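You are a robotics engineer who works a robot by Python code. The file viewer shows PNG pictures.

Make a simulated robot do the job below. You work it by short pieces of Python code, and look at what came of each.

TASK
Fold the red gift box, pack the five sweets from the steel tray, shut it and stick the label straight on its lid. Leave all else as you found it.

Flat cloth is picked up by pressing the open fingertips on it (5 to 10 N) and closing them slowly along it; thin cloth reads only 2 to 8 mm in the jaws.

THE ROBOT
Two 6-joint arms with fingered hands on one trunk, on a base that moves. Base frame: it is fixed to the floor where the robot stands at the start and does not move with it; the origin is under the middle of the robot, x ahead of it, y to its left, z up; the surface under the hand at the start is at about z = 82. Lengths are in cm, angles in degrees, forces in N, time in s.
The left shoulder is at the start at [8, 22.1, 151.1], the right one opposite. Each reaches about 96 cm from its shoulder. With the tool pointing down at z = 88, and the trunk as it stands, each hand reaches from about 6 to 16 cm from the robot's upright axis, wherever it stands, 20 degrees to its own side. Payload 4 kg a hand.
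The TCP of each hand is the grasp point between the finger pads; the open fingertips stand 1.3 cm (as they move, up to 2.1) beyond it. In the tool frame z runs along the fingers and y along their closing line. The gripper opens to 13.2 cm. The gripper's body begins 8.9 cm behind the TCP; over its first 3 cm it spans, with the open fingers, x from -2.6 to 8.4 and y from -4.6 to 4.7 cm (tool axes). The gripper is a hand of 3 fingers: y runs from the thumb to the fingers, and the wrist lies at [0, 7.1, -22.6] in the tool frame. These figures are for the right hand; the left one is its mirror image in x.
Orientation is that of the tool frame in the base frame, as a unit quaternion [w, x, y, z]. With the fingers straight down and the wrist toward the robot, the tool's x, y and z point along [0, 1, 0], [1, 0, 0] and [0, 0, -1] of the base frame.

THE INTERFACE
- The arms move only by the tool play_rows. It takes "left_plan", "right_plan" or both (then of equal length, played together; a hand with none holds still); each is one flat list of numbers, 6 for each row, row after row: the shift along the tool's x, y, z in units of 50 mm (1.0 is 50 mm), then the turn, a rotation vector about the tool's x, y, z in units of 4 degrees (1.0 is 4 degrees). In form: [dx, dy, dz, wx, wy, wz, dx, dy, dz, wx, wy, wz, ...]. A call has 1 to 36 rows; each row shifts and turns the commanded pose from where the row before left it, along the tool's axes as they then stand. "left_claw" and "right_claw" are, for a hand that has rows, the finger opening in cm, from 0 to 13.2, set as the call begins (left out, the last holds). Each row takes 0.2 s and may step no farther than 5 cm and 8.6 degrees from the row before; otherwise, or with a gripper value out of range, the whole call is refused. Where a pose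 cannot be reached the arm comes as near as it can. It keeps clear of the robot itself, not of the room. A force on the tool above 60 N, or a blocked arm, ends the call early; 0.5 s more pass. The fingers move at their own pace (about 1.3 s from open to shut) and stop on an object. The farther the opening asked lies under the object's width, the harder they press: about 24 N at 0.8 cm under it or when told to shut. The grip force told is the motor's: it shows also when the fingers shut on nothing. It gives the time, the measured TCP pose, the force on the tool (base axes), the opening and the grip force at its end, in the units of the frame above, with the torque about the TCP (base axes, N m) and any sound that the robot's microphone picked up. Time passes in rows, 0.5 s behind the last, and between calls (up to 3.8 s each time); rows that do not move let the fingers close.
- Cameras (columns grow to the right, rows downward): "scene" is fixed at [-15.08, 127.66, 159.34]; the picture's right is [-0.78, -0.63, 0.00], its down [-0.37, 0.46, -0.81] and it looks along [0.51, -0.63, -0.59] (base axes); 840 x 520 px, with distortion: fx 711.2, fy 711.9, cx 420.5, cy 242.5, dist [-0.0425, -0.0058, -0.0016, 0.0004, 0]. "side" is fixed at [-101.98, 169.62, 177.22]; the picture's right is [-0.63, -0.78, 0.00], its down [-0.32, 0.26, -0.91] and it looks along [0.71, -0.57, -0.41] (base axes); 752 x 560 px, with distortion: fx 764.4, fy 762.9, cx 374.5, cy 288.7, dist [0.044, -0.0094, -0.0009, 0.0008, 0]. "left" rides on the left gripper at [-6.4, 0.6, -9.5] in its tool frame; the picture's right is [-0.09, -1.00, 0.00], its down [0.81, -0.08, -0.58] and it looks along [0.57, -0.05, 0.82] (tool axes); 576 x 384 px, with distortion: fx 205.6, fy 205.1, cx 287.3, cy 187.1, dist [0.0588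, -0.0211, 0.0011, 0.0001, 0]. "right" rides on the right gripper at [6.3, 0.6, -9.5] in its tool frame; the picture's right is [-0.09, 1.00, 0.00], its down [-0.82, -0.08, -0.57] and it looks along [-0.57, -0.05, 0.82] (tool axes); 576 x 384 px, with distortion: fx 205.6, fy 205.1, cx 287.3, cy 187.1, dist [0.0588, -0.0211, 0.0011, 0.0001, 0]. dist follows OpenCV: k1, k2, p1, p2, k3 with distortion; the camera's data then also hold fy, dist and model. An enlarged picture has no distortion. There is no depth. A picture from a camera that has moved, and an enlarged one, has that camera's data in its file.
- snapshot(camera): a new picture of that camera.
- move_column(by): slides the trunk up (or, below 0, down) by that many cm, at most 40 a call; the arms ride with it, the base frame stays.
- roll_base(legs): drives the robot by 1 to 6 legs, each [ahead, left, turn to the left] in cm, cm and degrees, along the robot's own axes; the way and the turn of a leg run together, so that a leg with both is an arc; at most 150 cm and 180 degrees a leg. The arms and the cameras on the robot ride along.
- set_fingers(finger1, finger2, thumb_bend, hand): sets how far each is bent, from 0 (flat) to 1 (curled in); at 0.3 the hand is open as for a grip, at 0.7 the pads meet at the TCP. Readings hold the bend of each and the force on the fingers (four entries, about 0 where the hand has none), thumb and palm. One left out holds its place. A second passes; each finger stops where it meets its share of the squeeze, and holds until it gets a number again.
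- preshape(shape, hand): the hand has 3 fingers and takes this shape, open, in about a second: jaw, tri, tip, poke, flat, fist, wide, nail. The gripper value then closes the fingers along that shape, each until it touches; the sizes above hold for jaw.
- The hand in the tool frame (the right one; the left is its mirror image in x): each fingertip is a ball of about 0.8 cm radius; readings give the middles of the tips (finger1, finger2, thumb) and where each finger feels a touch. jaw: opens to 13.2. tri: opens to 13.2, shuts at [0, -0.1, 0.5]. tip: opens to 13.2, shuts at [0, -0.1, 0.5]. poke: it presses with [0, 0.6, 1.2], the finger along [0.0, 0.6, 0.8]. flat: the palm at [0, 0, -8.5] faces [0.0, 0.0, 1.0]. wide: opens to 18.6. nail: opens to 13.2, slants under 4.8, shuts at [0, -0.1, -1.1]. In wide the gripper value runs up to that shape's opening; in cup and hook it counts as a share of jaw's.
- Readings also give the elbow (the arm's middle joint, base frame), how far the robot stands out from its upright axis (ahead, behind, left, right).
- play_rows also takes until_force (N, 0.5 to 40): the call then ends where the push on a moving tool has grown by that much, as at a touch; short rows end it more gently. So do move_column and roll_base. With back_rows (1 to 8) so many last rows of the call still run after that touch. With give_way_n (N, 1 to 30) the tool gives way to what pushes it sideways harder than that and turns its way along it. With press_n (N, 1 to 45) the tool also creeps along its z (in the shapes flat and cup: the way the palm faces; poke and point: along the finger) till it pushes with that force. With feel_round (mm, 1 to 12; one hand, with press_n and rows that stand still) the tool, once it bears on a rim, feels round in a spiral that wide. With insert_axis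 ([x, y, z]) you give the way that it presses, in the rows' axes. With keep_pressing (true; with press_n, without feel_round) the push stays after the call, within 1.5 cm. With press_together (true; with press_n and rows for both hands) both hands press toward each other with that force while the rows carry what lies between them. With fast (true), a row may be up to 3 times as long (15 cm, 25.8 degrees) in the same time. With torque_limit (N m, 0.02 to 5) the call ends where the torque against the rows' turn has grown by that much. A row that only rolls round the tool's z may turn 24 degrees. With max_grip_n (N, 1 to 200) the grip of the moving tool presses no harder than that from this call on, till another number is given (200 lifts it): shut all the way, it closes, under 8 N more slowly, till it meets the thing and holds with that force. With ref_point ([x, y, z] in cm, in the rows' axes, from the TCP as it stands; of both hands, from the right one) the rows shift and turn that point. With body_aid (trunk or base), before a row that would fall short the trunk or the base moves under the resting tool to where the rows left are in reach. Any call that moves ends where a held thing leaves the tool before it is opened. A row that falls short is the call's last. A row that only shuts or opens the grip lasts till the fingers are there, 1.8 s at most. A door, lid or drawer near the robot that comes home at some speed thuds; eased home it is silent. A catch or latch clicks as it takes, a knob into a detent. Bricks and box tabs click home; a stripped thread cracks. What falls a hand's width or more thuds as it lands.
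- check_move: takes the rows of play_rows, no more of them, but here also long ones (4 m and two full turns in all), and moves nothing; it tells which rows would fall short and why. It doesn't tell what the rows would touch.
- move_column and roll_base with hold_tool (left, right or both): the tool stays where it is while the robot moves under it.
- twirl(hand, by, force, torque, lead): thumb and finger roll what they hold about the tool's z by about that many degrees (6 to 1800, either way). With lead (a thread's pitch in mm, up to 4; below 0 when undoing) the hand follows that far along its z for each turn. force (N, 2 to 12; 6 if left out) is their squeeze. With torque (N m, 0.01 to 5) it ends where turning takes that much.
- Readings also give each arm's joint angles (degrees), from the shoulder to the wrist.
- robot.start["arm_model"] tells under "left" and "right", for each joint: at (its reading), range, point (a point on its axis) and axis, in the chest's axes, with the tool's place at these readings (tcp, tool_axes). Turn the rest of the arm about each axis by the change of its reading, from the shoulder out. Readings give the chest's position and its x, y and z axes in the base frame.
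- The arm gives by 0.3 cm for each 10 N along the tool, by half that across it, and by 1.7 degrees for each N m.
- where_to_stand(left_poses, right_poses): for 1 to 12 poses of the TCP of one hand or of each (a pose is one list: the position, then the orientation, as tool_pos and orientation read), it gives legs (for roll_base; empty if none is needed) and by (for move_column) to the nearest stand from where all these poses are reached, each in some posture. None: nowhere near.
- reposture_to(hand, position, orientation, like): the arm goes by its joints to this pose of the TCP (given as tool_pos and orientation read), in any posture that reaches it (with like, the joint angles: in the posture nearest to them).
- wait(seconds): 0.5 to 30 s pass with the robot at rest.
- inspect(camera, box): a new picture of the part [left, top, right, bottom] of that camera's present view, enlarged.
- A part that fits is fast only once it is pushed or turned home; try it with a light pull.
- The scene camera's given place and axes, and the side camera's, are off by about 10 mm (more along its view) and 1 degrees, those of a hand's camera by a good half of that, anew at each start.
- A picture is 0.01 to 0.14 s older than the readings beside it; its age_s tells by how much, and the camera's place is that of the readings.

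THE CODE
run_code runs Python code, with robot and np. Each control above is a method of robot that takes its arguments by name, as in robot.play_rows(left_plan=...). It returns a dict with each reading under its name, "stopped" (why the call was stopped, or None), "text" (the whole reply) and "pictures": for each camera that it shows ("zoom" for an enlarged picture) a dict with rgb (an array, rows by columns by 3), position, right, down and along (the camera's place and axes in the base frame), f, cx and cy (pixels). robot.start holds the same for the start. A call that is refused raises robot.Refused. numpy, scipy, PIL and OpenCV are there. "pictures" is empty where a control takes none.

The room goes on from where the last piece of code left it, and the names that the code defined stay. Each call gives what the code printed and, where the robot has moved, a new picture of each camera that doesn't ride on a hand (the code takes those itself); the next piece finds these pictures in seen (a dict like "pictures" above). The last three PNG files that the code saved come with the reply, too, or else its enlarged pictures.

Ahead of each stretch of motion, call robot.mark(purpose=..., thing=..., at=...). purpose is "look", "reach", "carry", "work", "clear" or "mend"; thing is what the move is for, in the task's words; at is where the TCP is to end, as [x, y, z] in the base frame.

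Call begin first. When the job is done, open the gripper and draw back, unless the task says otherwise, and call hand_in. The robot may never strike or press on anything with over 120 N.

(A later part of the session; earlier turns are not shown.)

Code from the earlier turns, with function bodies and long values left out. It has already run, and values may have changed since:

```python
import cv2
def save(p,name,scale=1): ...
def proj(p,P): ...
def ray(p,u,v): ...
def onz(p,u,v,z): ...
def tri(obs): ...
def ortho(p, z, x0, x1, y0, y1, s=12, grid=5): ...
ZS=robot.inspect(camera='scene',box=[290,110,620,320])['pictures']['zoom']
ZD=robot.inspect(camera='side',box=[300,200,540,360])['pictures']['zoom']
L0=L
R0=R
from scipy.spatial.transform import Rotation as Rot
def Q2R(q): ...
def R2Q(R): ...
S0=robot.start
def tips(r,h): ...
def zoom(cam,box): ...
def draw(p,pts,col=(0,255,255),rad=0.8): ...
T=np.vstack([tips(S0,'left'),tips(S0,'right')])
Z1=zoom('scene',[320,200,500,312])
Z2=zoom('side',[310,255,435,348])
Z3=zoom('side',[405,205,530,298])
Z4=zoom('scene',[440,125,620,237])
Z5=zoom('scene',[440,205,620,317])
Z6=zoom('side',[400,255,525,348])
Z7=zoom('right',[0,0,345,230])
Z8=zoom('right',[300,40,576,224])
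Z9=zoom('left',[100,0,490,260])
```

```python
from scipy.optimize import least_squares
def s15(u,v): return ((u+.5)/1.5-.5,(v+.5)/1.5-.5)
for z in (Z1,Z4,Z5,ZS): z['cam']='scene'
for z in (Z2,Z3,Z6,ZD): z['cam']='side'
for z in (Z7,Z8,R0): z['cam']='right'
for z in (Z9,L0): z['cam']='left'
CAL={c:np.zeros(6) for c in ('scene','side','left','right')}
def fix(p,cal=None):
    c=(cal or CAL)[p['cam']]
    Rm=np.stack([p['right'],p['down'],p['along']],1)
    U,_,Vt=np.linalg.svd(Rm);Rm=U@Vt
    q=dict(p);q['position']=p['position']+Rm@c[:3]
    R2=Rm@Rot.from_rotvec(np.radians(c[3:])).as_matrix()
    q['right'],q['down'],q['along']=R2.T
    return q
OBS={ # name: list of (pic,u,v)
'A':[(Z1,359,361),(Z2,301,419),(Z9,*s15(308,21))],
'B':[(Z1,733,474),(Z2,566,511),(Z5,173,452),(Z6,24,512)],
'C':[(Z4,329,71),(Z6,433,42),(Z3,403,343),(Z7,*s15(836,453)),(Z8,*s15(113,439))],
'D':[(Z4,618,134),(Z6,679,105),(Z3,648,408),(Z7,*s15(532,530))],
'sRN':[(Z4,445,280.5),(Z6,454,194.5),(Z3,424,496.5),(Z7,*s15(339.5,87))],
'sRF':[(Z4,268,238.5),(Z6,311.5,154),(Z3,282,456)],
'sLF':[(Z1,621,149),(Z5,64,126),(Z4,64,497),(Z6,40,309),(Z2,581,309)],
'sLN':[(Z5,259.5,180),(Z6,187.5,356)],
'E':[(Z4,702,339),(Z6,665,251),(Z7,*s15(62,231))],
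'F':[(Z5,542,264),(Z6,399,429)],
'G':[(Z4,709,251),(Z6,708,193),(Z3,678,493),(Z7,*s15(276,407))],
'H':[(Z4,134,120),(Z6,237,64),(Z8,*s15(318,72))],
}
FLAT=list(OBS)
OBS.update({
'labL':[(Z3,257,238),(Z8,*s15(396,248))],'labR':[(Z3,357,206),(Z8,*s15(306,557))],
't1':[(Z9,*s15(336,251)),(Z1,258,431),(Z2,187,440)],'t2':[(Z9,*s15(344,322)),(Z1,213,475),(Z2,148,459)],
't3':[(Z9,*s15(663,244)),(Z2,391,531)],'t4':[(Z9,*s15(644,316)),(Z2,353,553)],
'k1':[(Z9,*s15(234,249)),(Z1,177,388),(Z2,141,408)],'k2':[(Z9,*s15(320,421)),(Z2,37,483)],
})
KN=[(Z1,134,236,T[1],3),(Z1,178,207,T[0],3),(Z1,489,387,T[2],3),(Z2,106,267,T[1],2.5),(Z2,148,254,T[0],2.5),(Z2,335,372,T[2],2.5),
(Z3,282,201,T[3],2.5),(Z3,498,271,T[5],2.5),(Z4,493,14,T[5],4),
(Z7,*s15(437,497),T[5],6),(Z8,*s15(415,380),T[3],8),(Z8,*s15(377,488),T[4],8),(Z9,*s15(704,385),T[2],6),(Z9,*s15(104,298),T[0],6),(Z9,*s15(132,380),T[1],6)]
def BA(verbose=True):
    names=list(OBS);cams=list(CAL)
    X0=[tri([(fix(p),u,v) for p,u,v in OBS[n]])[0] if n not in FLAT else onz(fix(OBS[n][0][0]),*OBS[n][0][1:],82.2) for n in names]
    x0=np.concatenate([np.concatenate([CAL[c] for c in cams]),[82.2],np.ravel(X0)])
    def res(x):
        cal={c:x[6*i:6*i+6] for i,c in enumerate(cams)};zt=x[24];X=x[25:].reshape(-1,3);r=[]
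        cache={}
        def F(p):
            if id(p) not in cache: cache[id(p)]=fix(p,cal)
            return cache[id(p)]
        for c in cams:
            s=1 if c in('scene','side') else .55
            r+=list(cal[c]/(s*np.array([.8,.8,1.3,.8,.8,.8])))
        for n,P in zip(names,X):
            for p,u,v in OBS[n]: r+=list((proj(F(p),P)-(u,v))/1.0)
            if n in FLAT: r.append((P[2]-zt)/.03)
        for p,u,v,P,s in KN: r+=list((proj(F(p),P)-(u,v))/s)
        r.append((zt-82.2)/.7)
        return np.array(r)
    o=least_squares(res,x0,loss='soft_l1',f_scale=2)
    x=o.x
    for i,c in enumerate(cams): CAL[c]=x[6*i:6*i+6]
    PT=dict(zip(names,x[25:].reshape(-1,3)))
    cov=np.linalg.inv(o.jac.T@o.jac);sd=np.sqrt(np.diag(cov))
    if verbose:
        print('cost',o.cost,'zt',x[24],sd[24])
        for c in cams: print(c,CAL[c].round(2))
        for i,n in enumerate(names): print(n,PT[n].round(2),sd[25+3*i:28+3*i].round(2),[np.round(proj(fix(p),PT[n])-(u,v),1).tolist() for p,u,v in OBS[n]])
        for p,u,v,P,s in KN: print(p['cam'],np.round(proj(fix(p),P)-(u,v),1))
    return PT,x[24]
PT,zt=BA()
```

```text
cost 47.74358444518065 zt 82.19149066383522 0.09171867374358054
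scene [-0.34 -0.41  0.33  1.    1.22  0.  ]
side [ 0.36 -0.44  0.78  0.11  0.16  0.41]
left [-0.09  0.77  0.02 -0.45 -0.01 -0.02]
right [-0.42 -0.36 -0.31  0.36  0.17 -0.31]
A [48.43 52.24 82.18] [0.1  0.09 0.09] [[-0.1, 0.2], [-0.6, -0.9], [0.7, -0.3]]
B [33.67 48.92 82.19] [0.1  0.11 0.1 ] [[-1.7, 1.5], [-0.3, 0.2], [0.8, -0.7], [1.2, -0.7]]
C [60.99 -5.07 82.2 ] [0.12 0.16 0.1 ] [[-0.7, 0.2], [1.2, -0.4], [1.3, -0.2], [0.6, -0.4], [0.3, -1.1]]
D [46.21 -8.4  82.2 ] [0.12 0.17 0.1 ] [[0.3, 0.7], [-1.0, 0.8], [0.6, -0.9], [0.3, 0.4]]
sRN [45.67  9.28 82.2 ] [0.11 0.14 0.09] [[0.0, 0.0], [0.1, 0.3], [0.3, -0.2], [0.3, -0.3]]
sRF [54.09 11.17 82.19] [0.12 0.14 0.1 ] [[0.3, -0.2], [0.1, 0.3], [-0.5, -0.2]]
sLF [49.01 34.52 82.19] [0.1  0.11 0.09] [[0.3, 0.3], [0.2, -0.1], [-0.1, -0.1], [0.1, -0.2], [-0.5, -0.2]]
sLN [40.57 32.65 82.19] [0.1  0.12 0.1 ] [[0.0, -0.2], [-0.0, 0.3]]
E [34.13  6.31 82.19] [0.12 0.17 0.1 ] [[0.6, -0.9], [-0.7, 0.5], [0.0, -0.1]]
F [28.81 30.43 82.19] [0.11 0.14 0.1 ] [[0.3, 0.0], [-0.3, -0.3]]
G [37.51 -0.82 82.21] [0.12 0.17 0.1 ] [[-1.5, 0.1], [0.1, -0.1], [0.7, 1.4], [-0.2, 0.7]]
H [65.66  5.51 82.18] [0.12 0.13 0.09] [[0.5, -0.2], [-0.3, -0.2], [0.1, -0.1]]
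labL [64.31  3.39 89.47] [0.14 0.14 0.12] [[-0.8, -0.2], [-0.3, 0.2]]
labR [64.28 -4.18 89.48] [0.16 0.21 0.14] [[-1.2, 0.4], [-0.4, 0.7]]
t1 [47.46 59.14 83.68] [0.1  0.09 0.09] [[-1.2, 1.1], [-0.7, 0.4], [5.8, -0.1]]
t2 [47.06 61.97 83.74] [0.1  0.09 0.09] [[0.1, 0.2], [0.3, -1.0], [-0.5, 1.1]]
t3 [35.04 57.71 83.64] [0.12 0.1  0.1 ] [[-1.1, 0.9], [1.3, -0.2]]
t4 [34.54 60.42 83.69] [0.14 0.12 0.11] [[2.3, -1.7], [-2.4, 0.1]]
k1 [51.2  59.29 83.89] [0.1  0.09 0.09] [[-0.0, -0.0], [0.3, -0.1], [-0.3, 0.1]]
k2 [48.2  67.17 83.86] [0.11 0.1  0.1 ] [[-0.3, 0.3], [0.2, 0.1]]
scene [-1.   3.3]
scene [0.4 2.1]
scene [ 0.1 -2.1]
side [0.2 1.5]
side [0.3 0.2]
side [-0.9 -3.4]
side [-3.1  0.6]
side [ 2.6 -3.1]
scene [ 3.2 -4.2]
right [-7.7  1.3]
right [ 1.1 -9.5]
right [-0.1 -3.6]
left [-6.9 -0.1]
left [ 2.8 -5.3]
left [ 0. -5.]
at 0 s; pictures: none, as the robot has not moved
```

```python
C0=np.mean([PT[k] for k in('sRN','sRF','sLF','sLN')],0);TH0=np.radians(12.68)
def frame(C,th):
    return np.array([C[0],C[1],0.]),Rot.from_euler('z',th).as_matrix()
BO,BR=frame(C0,TH0)
def W(p): return BO+np.asarray(p,float)@BR.T
def Bx(P): return (np.asarray(P,float)-BO)@BR
for k,v in PT.items(): print(k,Bx(v).round(2))
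def orthoB(p,z,x0,x1,y0,y1,s=12,grid=5):
    q=fix(p);q=dict(q);q['position']=Bx(q['position'])
    for k in('right','down','along'): q[k]=q[k]@BR
    return ortho(q,z,x0,x1,y0,y1,s,grid)
save(orthoB(ZS,82.2,-20,45,-35,45,14),'o1.png');save(orthoB(ZD,82.2,-20,45,-35,45,14),'o2.png')
FS=zoom('scene',[0,0,840,520]);FS['cam']='scene'
FD=zoom('side',[0,0,752,560]);FD['cam']='side'
save(ortho(fix(FS),82.0,5,100,-25,115,7.5),'o3.png')
```

```text
A [ 7.73 29.36 82.18]
B [-7.4  29.36 82.19]
C [  7.4  -29.31  82.2 ]
D [ -7.74 -29.32  82.2 ]
sRN [ -4.39 -11.95  82.2 ]
sRF [  4.23 -11.96  82.19]
sLF [ 4.4  11.94 82.19]
sLN [-4.24 11.97 82.19]
E [-16.3  -12.31  82.19]
F [-16.2   12.38  82.19]
G [-14.57 -20.01  82.21]
H [ 14.28 -20.02  82.18]
labL [ 12.5  -21.78  89.47]
labR [ 10.81 -29.16  89.48]
t1 [ 8.3  36.3  83.68]
t2 [ 8.53 39.15 83.74]
t3 [-4.13 37.63 83.64]
t4 [-4.02 40.39 83.69]
k1 [11.98 35.63 83.89]
k2 [10.78 43.97 83.86]
at 0 s; pictures: o1.png, o2.png, o3.png
```

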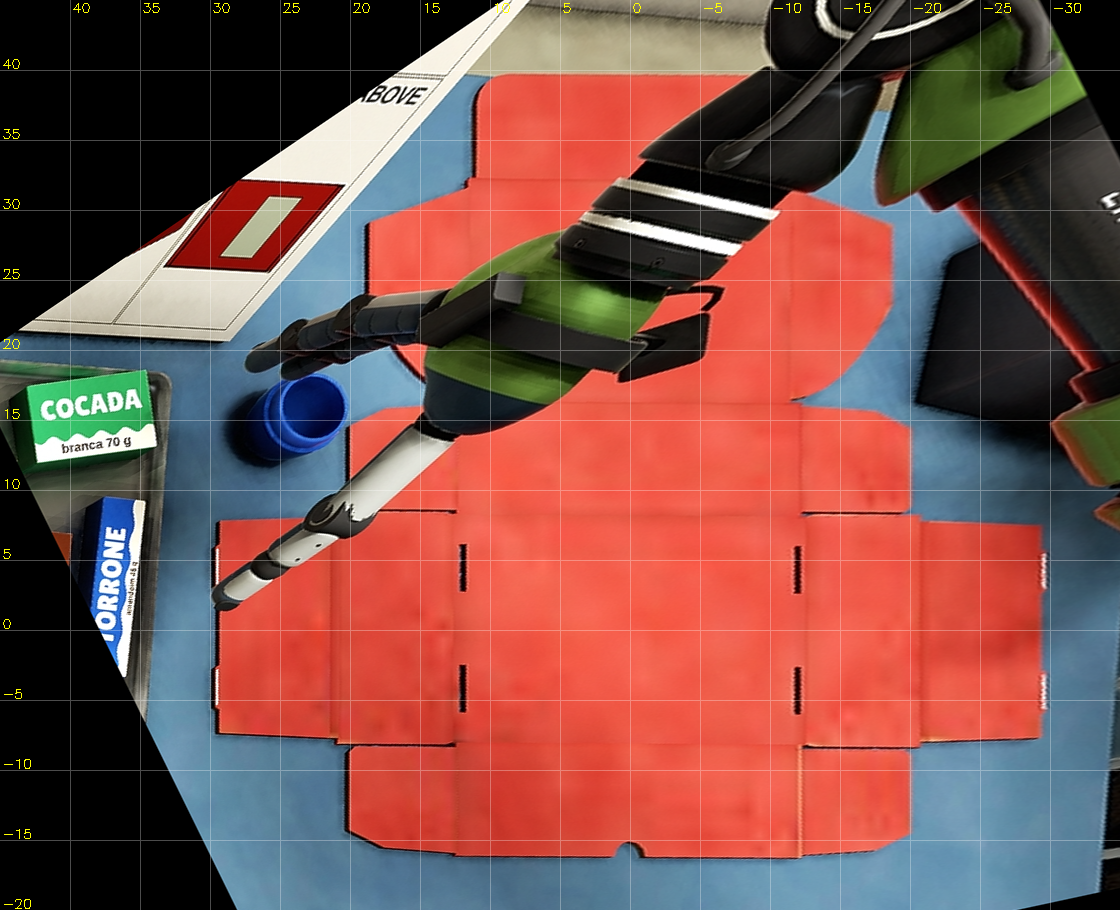

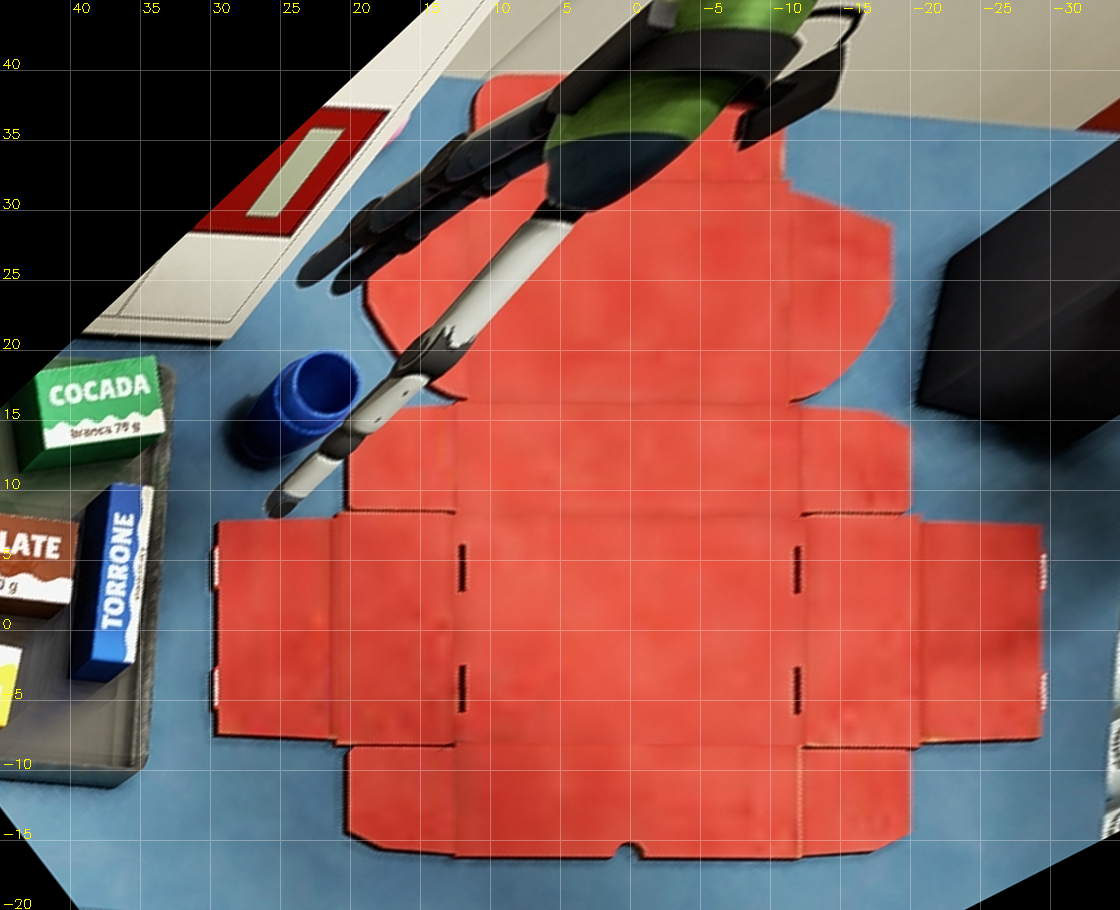

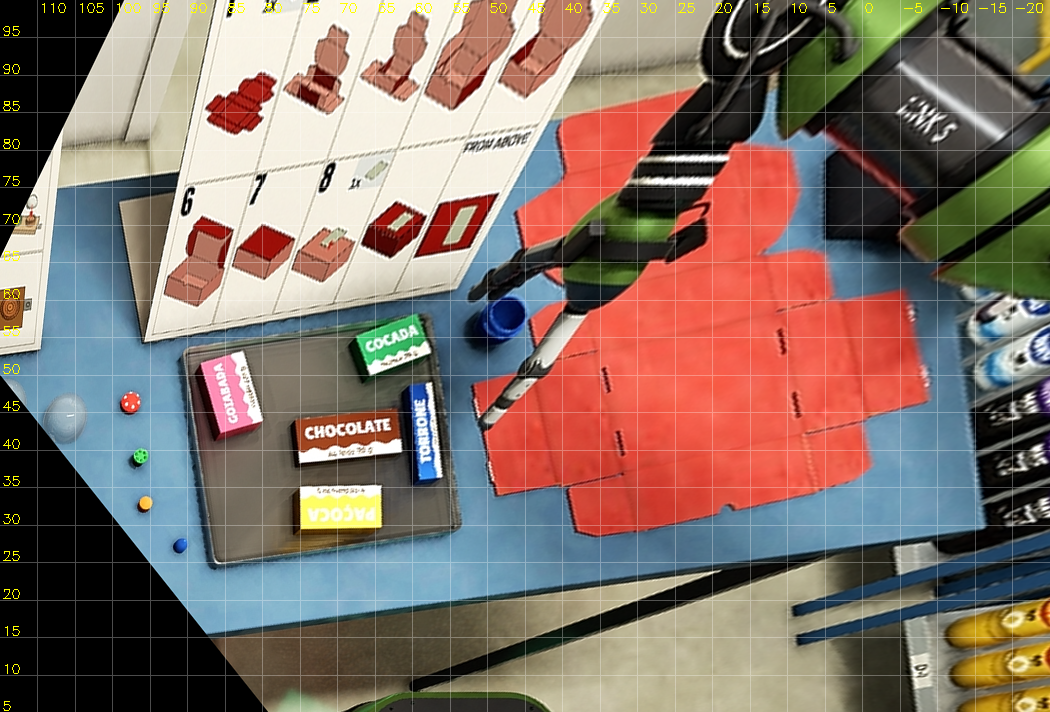

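```python
a=zoom('scene',[360,220,500,307]);im=a['rgb'];save(im[200:460,280:560],'a.png',3.5)
b=zoom('scene',[300,190,440,277]);save(b['rgb'][180:460,220:520],'b.png',3.2)
for z in (Z4,Z5,Z1): pass
o=orthoB(Z5,82.19,-18,8,4,32,36,grid=1);save(o,'c.png')
for px in [(582,417)]: print(onz(fix(dict(S0['pictures']['scene'],cam='scene')),*px,0))
for px in [(538,457),(415,437)]: print(onz(fix(dict(S0['pictures']['side'],cam='side')),*px,0))
```

```text
[ 32.08219179 -11.28629323   0.        ]
[ 46.16333251 -30.74976367   0.        ]
[85.51371044 -3.41760738  0.        ]
at 0 s; pictures: a.png, b.png, c.png
```

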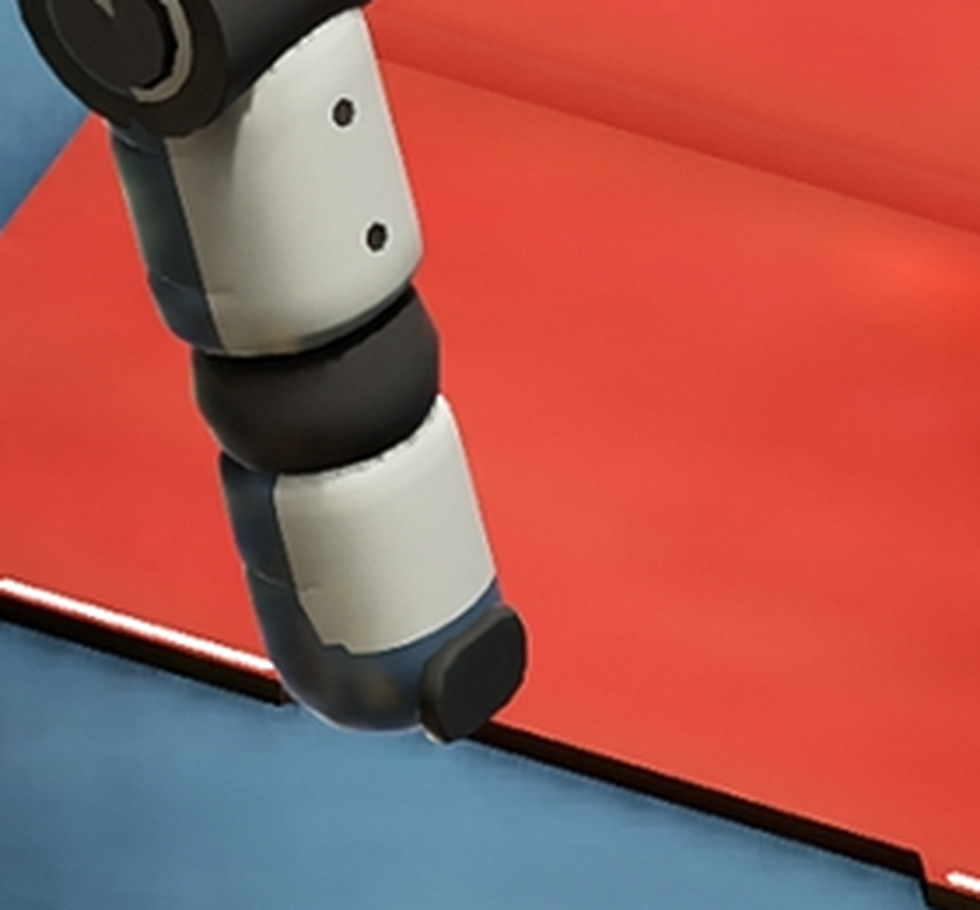

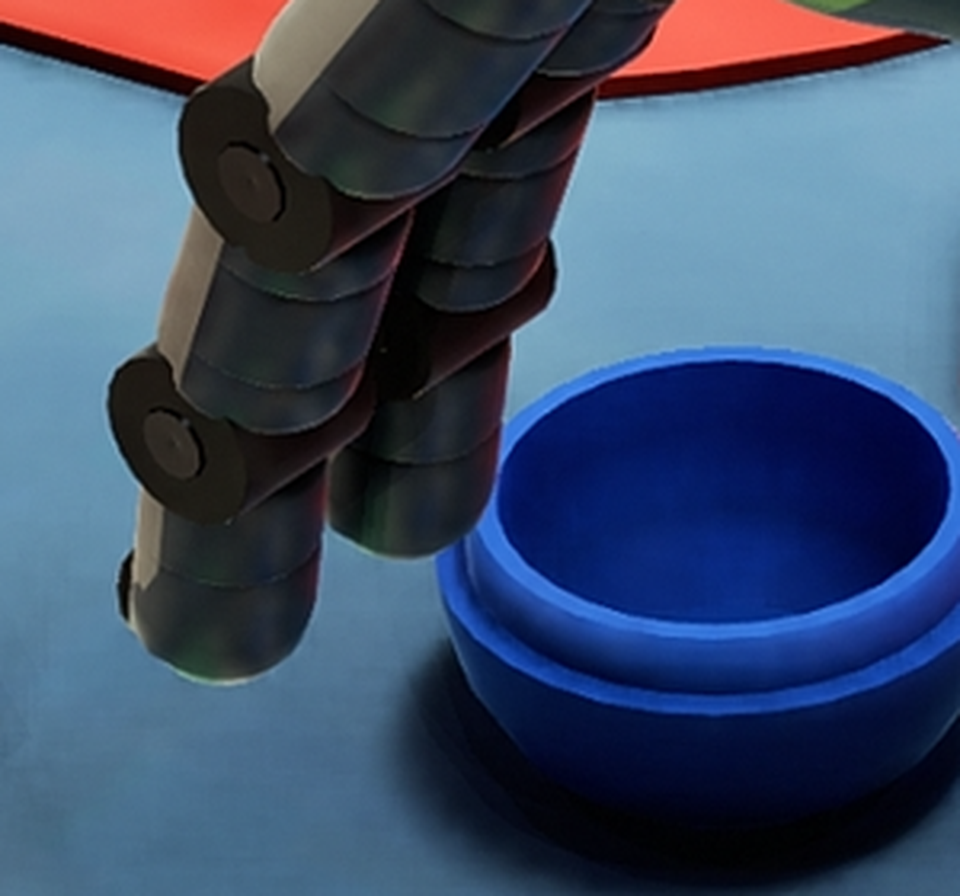

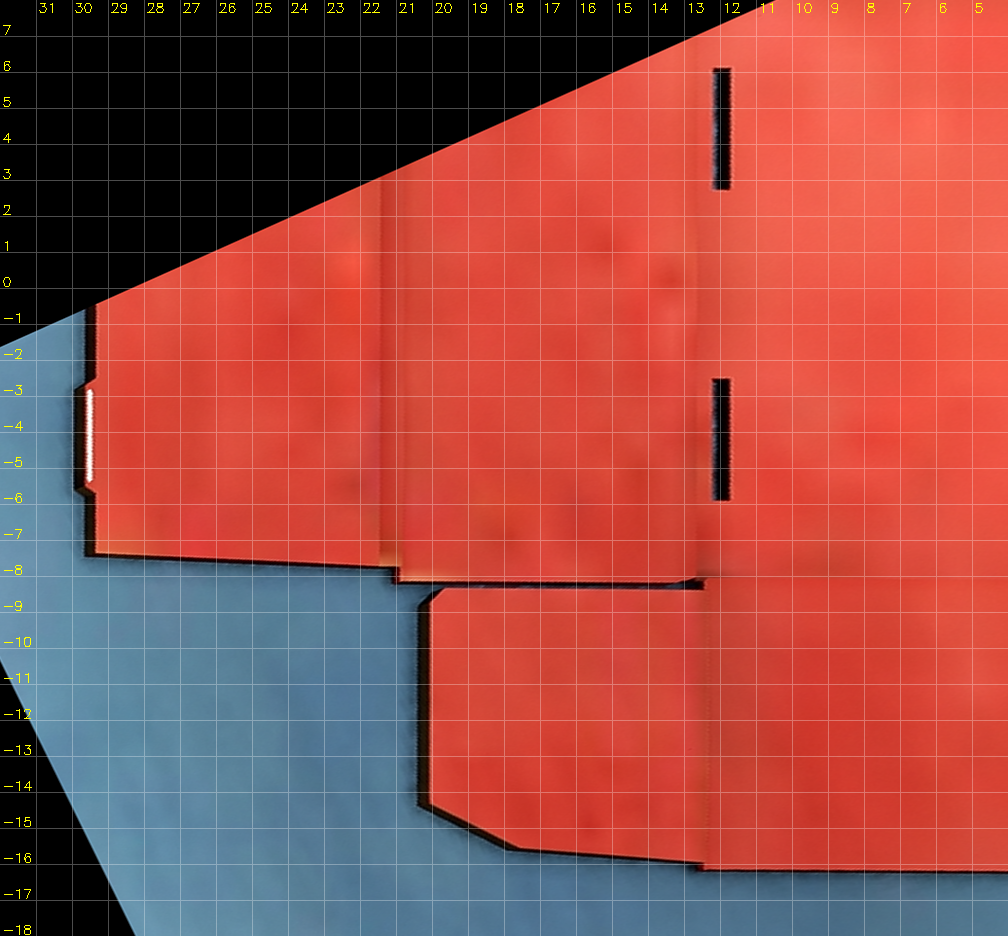

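```python
a=zoom('scene',[520,320,840,520]);a['cam']='scene';save(a,'a.png');ZA=a
b=zoom('side',[470,400,720,560]);b['cam']='side';save(b,'b.png');ZB=b
c=zoom('side',[0,250,420,560]);c['cam']='side';save(c,'c.png');ZC=c
```

```text
at 0 s; pictures: a.png, b.png, c.png
```

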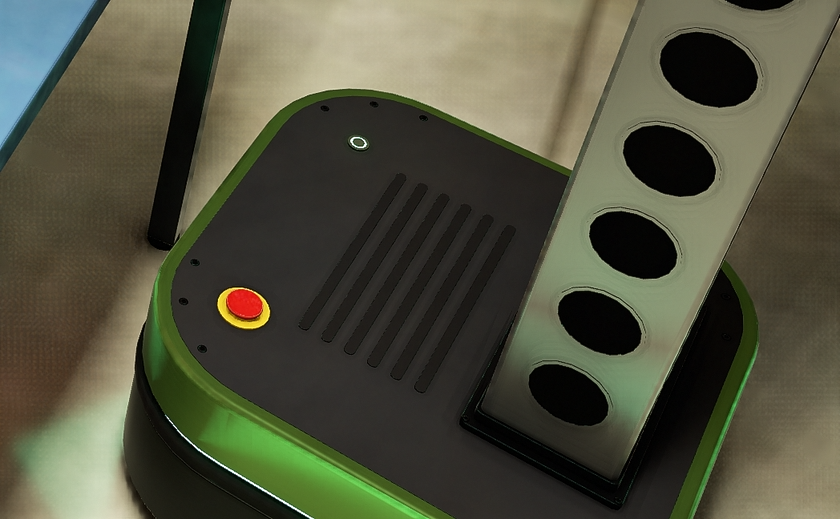

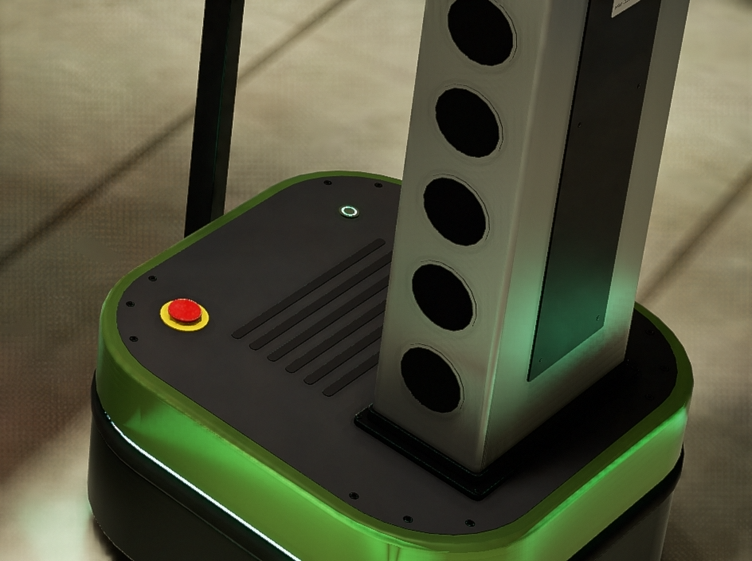

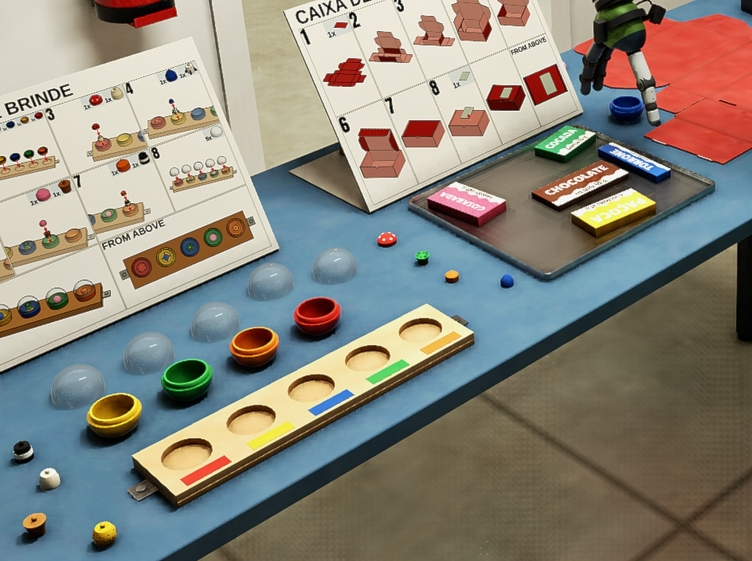

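```python
def T2(*o):
    X,e=tri([(fix(p),u,v) for p,u,v in o]);return X.round(2),e
print('btn',T2((ZA,358,143),(ZB,349,211)),'estop',T2((ZA,245,303),(ZB,185,311)),'screws',T2((ZA,183,301),(ZB,130,303)),T2((ZA,325,108),(ZB,328,183)))
zb=T2((ZA,358,143),(ZB,349,211))[0][2]
for px in [(230,160),(160,270),(330,90),(480,135),(280,480),(758,350)]: print('base edge',onz(fix(ZA),*px,zb-1).round(1))
for px in [(149,241),(169,248),(180,240)]: print('leg',onz(fix(ZA),*px,0).round(1))
SC=dict(S0['pictures']['scene'],cam='scene');SD=dict(S0['pictures']['side'],cam='side')
for n,a,b in [('card TR',(252,108),(284,215)),('card TL',(44,229),(159,254)),('card BR',(336,258),(328,317)),('card BL',(168,411),(208,367))]:
    X,e=T2((SC,*a),(SD,*b));print(n,X,Bx(X).round(1),e)
X,e=T2((Z1,254,212),(Z2,243,309));print('cup',X,Bx(X).round(1),e)
for px in [(183,354),(53,304),(337,315)]: X=onz(fix(Z3),*px,81.95);print('disp',X.round(1),Bx(X).round(1))
for px in [(115,181),(211,153),(257,238),(357,206),(56,182),(160,142)]: X=onz(fix(Z3),*px,89.48);print('lab',X.round(1),Bx(X).round(1))

AM=S0['arm_model'];IDX=[0,1,3,4,5,6]
def fk(h,q,links=False):
    m=AM[h];R=np.eye(3);t=np.zeros(3);pts=[];axs=[]
    for i,j in enumerate(IDX):
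        a=np.array(m['axis'][j]);a=a/np.linalg.norm(a);p=np.array(m['point'][j])
        pts.append(R@p+t);axs.append(R@a)
        Rj=Rot.from_rotvec(a*np.radians(q[i]-m['at'][j])).as_matrix()
        t=R@(p-Rj@p)+t;R=R@Rj
    A=np.array(m['tool_axes']).T;U,_,Vt=np.linalg.svd(A);A=U@Vt
    return R@np.array(m['tcp'])+t,R@A,np.array(pts),np.array(axs)
LIM={h:np.array([AM[h]['range'][j] for j in IDX]) for h in AM if h in('left','right')}
def ik(h,P,R,q0,ch):
    cp,cR=ch;P=cR.T@(P-cp);R=cR.T@R;q=np.array(q0,float)
    for it in range(60):
        p,r,pts,axs=fk(h,q)
        e=np.concatenate([P-p,20*Rot.from_matrix(R@r.T).as_rotvec()])
        if np.linalg.norm(e)<1e-2:break
        J=np.concatenate([np.cross(axs,p-pts),20*axs],1).T
        dq=np.linalg.solve(J.T@J+.5*np.eye(6),J.T@e);n=np.abs(dq).max()
        if n>.3:dq*=.3/n
        q+=np.degrees(dq)
    return q,np.linalg.norm(e)
def chest(r): return np.array(r['chest position']),np.array(r['chest axes']).T
def qof(r,h): return np.array(r[h+'_joint angles'])[IDX]
for h in('left','right'):
    p,r,pts,axs=fk(h,qof(S0,h));cp,cR=chest(S0);print(h,cp+cR@p,S0[h+'_tool_pos'],(cp+pts@cR.T).round(1))
```

```text
btn (array([ 15.21, -13.8 ,  25.61]), [0.01, 0.01]) estop (array([15.27, 12.85, 25.94]), [0.08, 0.08]) screws (array([20.04, 15.72, 25.4 ]), [0.0, 0.0]) (array([ 20.02, -16.64,  25.34]), [0.06, 0.06])
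base edge [24.8 -4.3 24.6]
base edge [23.7 13.1 24.6]
base edge [ 20.9 -20.4  24.6]
base edge [  5.9 -23.9  24.6]
base edge [ 4.9 27.2 24.6]
base edge [-23.9 -13.   24.6]
leg [ 33.6 -10.8   0. ]
leg [ 31.4 -11.3   0. ]
leg [ 30.9 -13.2   0. ]
card TR [ 74.64  58.35 108.81] [ 34.6  29.6 108.8] [0.15, 0.15]
card TL [ 67.48  99.04 109.13] [ 36.6  70.8 109.1] [0.28, 0.28]
card BR [64.4  51.44 78.38] [23.1 25.1 78.4] [0.27, 0.27]
card BL [54.39 95.83 81.97] [23.1 70.6 82. ] [0.03, 0.03]
cup [55.79 49.81 84.39] [14.4 25.4 84.4] [0.06, 0.06]
disp [68.1  5.  81.9] [ 16.5 -21.1  81.9]
disp [78.3  5.4 82. ] [ 26.5 -22.9  81.9]
disp [66.8 -5.6 82. ] [ 12.9 -31.1  81.9]
lab [75.8  3.2 89.5] [ 23.6 -24.5  89.5]
lab [75.7 -4.1 89.5] [ 22.  -31.6  89.5]
lab [64.2  3.4 89.5] [ 12.4 -21.7  89.5]
lab [64.3 -4.3 89.5] [ 10.8 -29.3  89.5]
lab [77.8  5.8 89.5] [ 26.2 -22.4  89.5]
lab [78.9 -3.2 89.5] [ 25.3 -31.4  89.5]
left [43.98990309 59.3152241  91.98015424] [44.35, 59.35, 91.65] [[  8.   22.1 161.4]
 [  8.   22.1 151. ]
 [ 25.4  37.2 121.3]
 [ 33.4  44.1 116.5]
 [ 51.   59.3 114.6]
 [ 46.5  59.3 109.2]]
right [56.35301283  0.58620373 91.86517183] [56.72, 0.68, 91.81] [[  8.  -22.1 161.4]
 [  8.  -22.  151. ]
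 [ 33.  -11.8 124.8]
 [ 42.3  -8.1 119. ]
 [ 63.4   0.6 114.4]
 [ 58.9   0.6 109.1]]
at 0 s; pictures: none, as the robot has not moved
```

```python
C0=W([0.05,0,0]);TH0=np.radians(12.5);BO,BR=frame(C0,TH0);ZT=81.94;BO[2]=ZT
def ori(psi,tilt=0,roll=0):
    # box frame; psi: heading of thumb->fingers; tilt>0: hand leans to the thumb side (points along psi); roll>0: points toward tool +x
    c,s=np.cos(np.radians(psi)),np.sin(np.radians(psi))
    R=np.array([[-s,c,0],[c,s,0],[0,0,-1.]]).T
    return R@Rot.from_euler('x',-tilt,degrees=True).as_matrix()@Rot.from_euler('y',roll,degrees=True).as_matrix()
print(ori(0,30).T.round(2))
def seedik(h,P,R,ch,q0=None):
    sols=[]
    for q5 in(-90,0,90):
      for q6 in(-70,70):
        for q7 in(-120,0,120):
            q,e=ik(h,P,R,[0,30,60,q5,q6,q7],ch)
            q=(q+180)%360-180
            if e<.1 and q[2]>0 and abs(q[0])<110 and not any(np.abs(q-s).max()<1 for s in sols): sols.append(q)
    return sols
def margin(h,q): return min((q-LIM[h][:,0]).min(),(LIM[h][:,1]-q).min())
tests=[('right',[1,-6,1.5],(90,0)),('right',[1,-6,1.5],(-90,0)),('right',[1,-6,1.5],(180,0)),('left',[-17,7,1],(0,25)),('left',[-5,7,6],(0,25)),('left',[16,14,1],(-90,25)),('left',[6,10,7],(-120,25)),
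('left',[0,30,1],(-90,25)),('left',[0,8,15],(-90,0)),('left',[0,10,3],(-90,-20)),('right',[0,-30,1],(90,25)),('left',[12,62,1],(-90,0)),('left',[12,62,1],(0,0)),('left',[12,62,1],(180,0)),('left',[-10,48,1],(0,0)),('left',[-10,48,1],(180,0)),('left',[0,0,2],(0,0)),('left',[0,0,2],(180,0)),('right',[10,-25,7.5],(-12,80)),('right',[-8,0,9],(0,80))]
for zc in(151,143):
    ch=(W([-48,2,0])*[1,1,0]+[0,0,zc],BR);print('chest',zc)
    for h,p,o in tests:
        s=seedik(h,W(p),BR@ori(*o),ch)
        print(h,p,o,[(q.round().astype(int).tolist(),int(margin(h,q))) for q in s if q[4]<0])
```

```text
[[ 0.    1.    0.  ]
 [ 0.87  0.    0.5 ]
 [ 0.5   0.   -0.87]]
chest 151
right [1, -6, 1.5] (90, 0) [([-27, 15, 64, -35, -99, -62], 16)]
right [1, -6, 1.5] (-90, 0) [([-10, 7, 75, 40, -78, 93], 37)]
right [1, -6, 1.5] (180, 0) [([-23, 0, 84, -20, -48, -149], 23)]
left [-17, 7, 1] (0, 25) [([-40, -17, 100, 10, -95, 40], 20)]
left [-5, 7, 6] (0, 25) [([-28, -3, 95, 7, -106, 29], 8)]
left [16, 14, 1] (-90, 25) []
left [6, 10, 7] (-120, 25) [([-13, 18, 71, -14, -85, -106], 29)]
left [0, 30, 1] (-90, 25) [([13, 6, 77, -15, -80, -101], 34)]
left [0, 8, 15] (-90, 0) [([-30, 13, 90, -39, -119, -75], -3)]
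left [0, 10, 3] (-90, -20) [([-35, 23, 49, -48, -108, -55], 6)]
right [0, -30, 1] (90, 25) [([18, 8, 75, -15, -79, -105], 36)]
left [12, 62, 1] (-90, 0) []
left [12, 62, 1] (0, 0) []
left [12, 62, 1] (180, 0) []
left [-10, 48, 1] (0, 0) [([33, 12, 68, -22, -113, -36], 1)]
left [-10, 48, 1] (180, 0) [([46, -6, 89, 33, -58, 122], 49)]
left [0, 0, 2] (0, 0) [([-27, 29, 44, 18, -109, 27], 6)]
left [0, 0, 2] (180, 0) [([-36, 6, 78, -28, -53, -133], 38)]
right [10, -25, 7.5] (-12, 80) [([1, -9, 83, -13, -35, 19], 57)]
right [-8, 0, 9] (0, 80) [([-61, -19, 94, -40, -60, 77], 46)]
chest 143
right [1, -6, 1.5] (90, 0) [([-27, 13, 81, -38, -110, -71], 4)]
right [1, -6, 1.5] (-90, 0) [([-10, 6, 90, 39, -88, 102], 26)]
right [1, -6, 1.5] (180, 0) [([-23, -2, 99, -17, -61, -154], 17)]
left [-17, 7, 1] (0, 25) [([-40, -18, 115, 10, -108, 42], 7)]
left [-5, 7, 6] (0, 25) [([-28, -2, 108, 8, -119, 31], -4)]
left [16, 14, 1] (-90, 25) [([-7, 32, 53, -15, -87, -82], 28)]
left [6, 10, 7] (-120, 25) [([-13, 18, 85, -14, -98, -109], 16)]
left [0, 30, 1] (-90, 25) [([13, 5, 92, -15, -93, -104], 21)]
left [0, 8, 15] (-90, 0) [([-30, 16, 100, -45, -128, -85], -13)]
left [0, 10, 3] (-90, -20) [([-35, 18, 70, -54, -119, -69], -3)]
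right [0, -30, 1] (90, 25) [([18, 6, 90, -14, -92, -109], 23)]
left [12, 62, 1] (-90, 0) [([31, 46, 25, -42, -56, -102], 23)]
left [12, 62, 1] (0, 0) []
left [12, 62, 1] (180, 0) [([40, 39, 39, 33, -50, 125], 36)]
left [-10, 48, 1] (0, 0) [([33, 10, 84, -26, -126, -42], -11)]
left [-10, 48, 1] (180, 0) [([46, -7, 103, 30, -69, 130], 41)]
left [0, 0, 2] (0, 0) [([-27, 24, 65, 21, -125, 33], -9)]
left [0, 0, 2] (180, 0) [([-36, 4, 93, -24, -65, -140], 31)]
right [10, -25, 7.5] (-12, 80) [([1, -12, 100, -10, -49, 15], 47)]
right [-8, 0, 9] (0, 80) [([-61, -22, 110, -37, -70, 68], 36)]
at 0 s; pictures: none, as the robot has not moved
```

```python
from scipy.interpolate import PchipInterpolator
from scipy.spatial.transform import RotationSpline, Slerp
ST={'r':S0}
def upd(r):
    ST['r']=r;return r
def pose(h,r=None):
    r=r or ST['r'];return np.array(r[h+'_tool_pos'],float),Q2R(r[h+'_orientation'])
def poseB(h,r=None):
    p,R=pose(h,r);return Bx(p),BR.T@R
def show(r=None,hs=('left','right')):
    r=r or ST['r']
    print('t',r['time_s'],'stopped',r['stopped'],'| chest z',r['chest position'][2], '|',[l for l in r['text'].split('\n') if 'sound' in l.lower() or 'click' in l.lower() or 'thud' in l.lower()])
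    for h in hs:
        p,R=poseB(h,r)
        print(' ',h,p.round(2),'z',R[:,2].round(2),'y',R[:,1].round(2),'F',(np.array(r[h+'_force'])@BR).round(1),'open',r[h+'_opening'],'ff',r[h+'_finger forces'],'q',qof(r,h).round().astype(int).tolist())
        print('     tips',Bx(tips(r,h)).round(2).tolist())
robot.mark(purpose='reach',thing='red gift box',at=[56.7,15.7,91.8])
r=upd(robot.roll_base(legs=[[0,15,0]]));print(r['text'])
r=upd(robot.preshape(shape='nail',hand='left'));print(r['text'])
```

```text
time_s: 1.6
left_tool_pos: [44.53, 73.73, 91.9]
left_orientation: [-0.001, 0.709, 0.705, 0.0]
left_force: [-0.1, 0.6, -0.3]
left_wrist_torque: [0.02, 0.0, 0.0]
left_opening: 13.14
left_finger_force: 0.1
left_shape: jaw
left_bend: [0.3, 0.3, 0.3]
left_finger forces: [0.0, 0.0, 0.1, 0.1, 0.0, 0.0]
left_fingertips: [[-1.15, 7.39, 0.54], [1.16, 7.45, 0.58], [0.04, -7.48, 0.39]]
left_joint angles: [40.7, 31.8, 0.0, 53.3, -27.5, -114.8, -45.8]
left_elbow: [25.48, 51.93, 121.26]
right_tool_pos: [56.77, 14.83, 91.73]
right_orientation: [-0.002, 0.708, 0.706, 0.0]
right_force: [-0.8, -0.5, -0.4]
right_wrist_torque: [0.03, 0.03, 0.0]
right_opening: 13.21
right_finger_force: 0.0
right_shape: jaw
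right_bend: [0.3, 0.3, 0.3]
right_finger forces: [0.1, 0.0, 0.0, 0.0, 0.1, 0.0]
right_fingertips: [[1.29, 7.39, 0.54], [-1.21, 7.41, 0.57], [-0.06, -7.55, 0.33]]
right_joint angles: [-22.0, 40.1, 0.0, 38.6, 15.5, -115.7, 24.1]
right_elbow: [33.26, 3.03, 125.0]
trunk travel left (down, up): [-76.4, 7.6]
robot x, y, heading: [-0.2, 14.68, -0.2]
stands out: [70.3, 29.0, 64.6, 31.6]
chest position: [0.33, 14.69, 151.19]
chest axes: [[1.0, -0.004, -0.003], [0.004, 1.0, 0.0009], [0.003, -0.0009, 1.0]]
time_s: 2.5
left_tool_pos: [44.34, 74.04, 91.66]
left_orientation: [0.001, 0.708, 0.706, -0.002]
left_force: [-0.4, -0.3, 0.0]
left_wrist_torque: [0.02, 0.01, 0.01]
left_opening: 13.14
left_finger_force: 0.0
left_shape: nail
left_bend: [0.3, 0.3, 0.3]
left_finger forces: [0.1, 0.1, 0.0, 0.0, 0.0, 0.0]
left_fingertips: [[-1.15, 7.39, 0.54], [1.16, 7.45, 0.58], [0.04, -7.48, 0.39]]
left_joint angles: [40.8, 32.0, 0.0, 53.0, -27.4, -114.7, -45.7]
left_elbow: [25.52, 51.9, 121.42]
right_tool_pos: [56.79, 15.17, 91.74]
right_orientation: [0.0, 0.708, 0.706, -0.002]
right_force: [-0.4, -0.5, 0.3]
right_wrist_torque: [-0.05, 0.0, 0.01]
right_opening: 13.21
right_finger_force: 0.1
right_shape: jaw
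right_bend: [0.3, 0.3, 0.3]
right_finger forces: [0.0, 0.0, 0.1, 0.0, 0.0, 0.1]
right_fingertips: [[1.29, 7.39, 0.54], [-1.21, 7.41, 0.57], [-0.06, -7.55, 0.33]]
right_joint angles: [-22.1, 40.2, 0.0, 38.5, 15.5, -115.7, 24.2]
right_elbow: [33.26, 3.03, 125.0]
trunk travel left (down, up): [-76.4, 7.6]
robot x, y, heading: [-0.2, 14.72, -0.2]
stands out: [70.2, 29.0, 64.9, 31.2]
chest position: [0.43, 14.98, 151.14]
chest axes: [[1.0, -0.0039, -0.003], [0.0039, 1.0, -0.0015], [0.003, 0.0015, 1.0]]
at 3 s; pictures: scene, side
```

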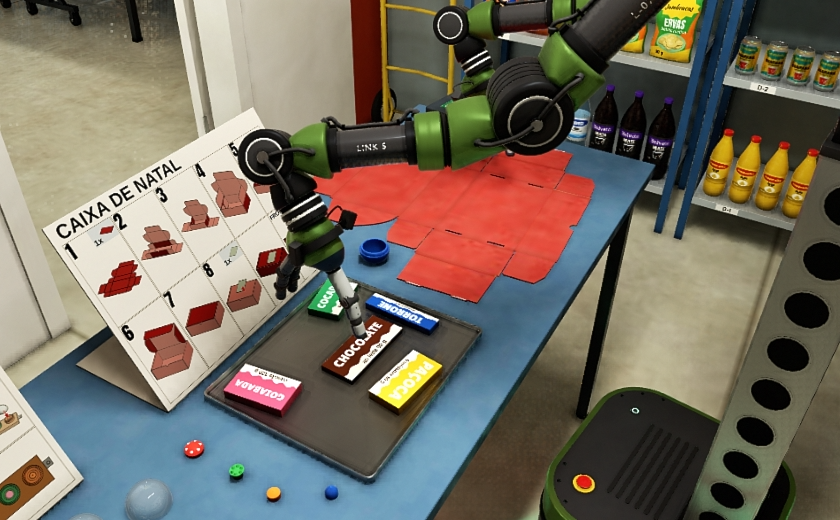

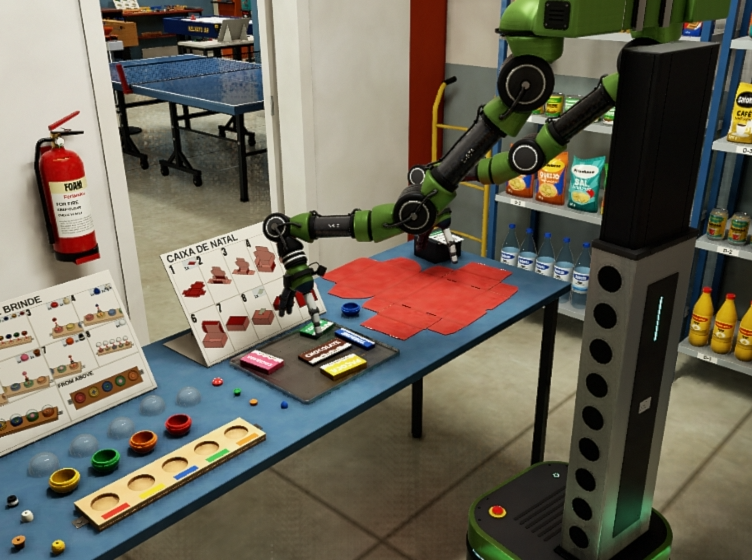

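```python
def zoom(cam,box):
    p=robot.inspect(camera=cam,box=[int(b) for b in box])['pictures']['zoom'];p['cam']=cam;return p
def snap(cam):
    p=robot.snapshot(camera=cam)['pictures'][cam];p['cam']=cam;return p
S1=ST['r'];T1=np.vstack([tips(S1,'left'),tips(S1,'right')])
R1=snap('right');L1=snap('left')
Y1=zoom('right',[20,0,365,230]);Y2=zoom('right',[280,60,576,257])
Y3=zoom('scene',[255,255,395,342]);Y4=zoom('side',[395,195,520,288])
pts=list(PT.values())
def dots(p,pts,col=(0,255,255),sc=1):
    q=fix(p);im=np.ascontiguousarray(cv2.resize(p['rgb'],None,fx=sc,fy=sc,interpolation=cv2.INTER_CUBIC))
    for P in pts:
        u,v=(proj(q,P)+.5)*sc-.5
        if -100<u<5000: cv2.circle(im,(int(round(u)),int(round(v))),2,col,-1)
    return im
save(np.hstack([dots(Y1,pts,sc=1.5),dots(Y2,pts,sc=1.5)]),'a.png');save(dots(L1,pts,sc=2),'b.png')
save(np.hstack([np.pad(draw(fix(Y3),T1),((0,561-519),(0,0),(0,0))),draw(fix(Y4),T1)]),'c.png')
```

```text
at 3 s; pictures: a.png, b.png, c.png
```

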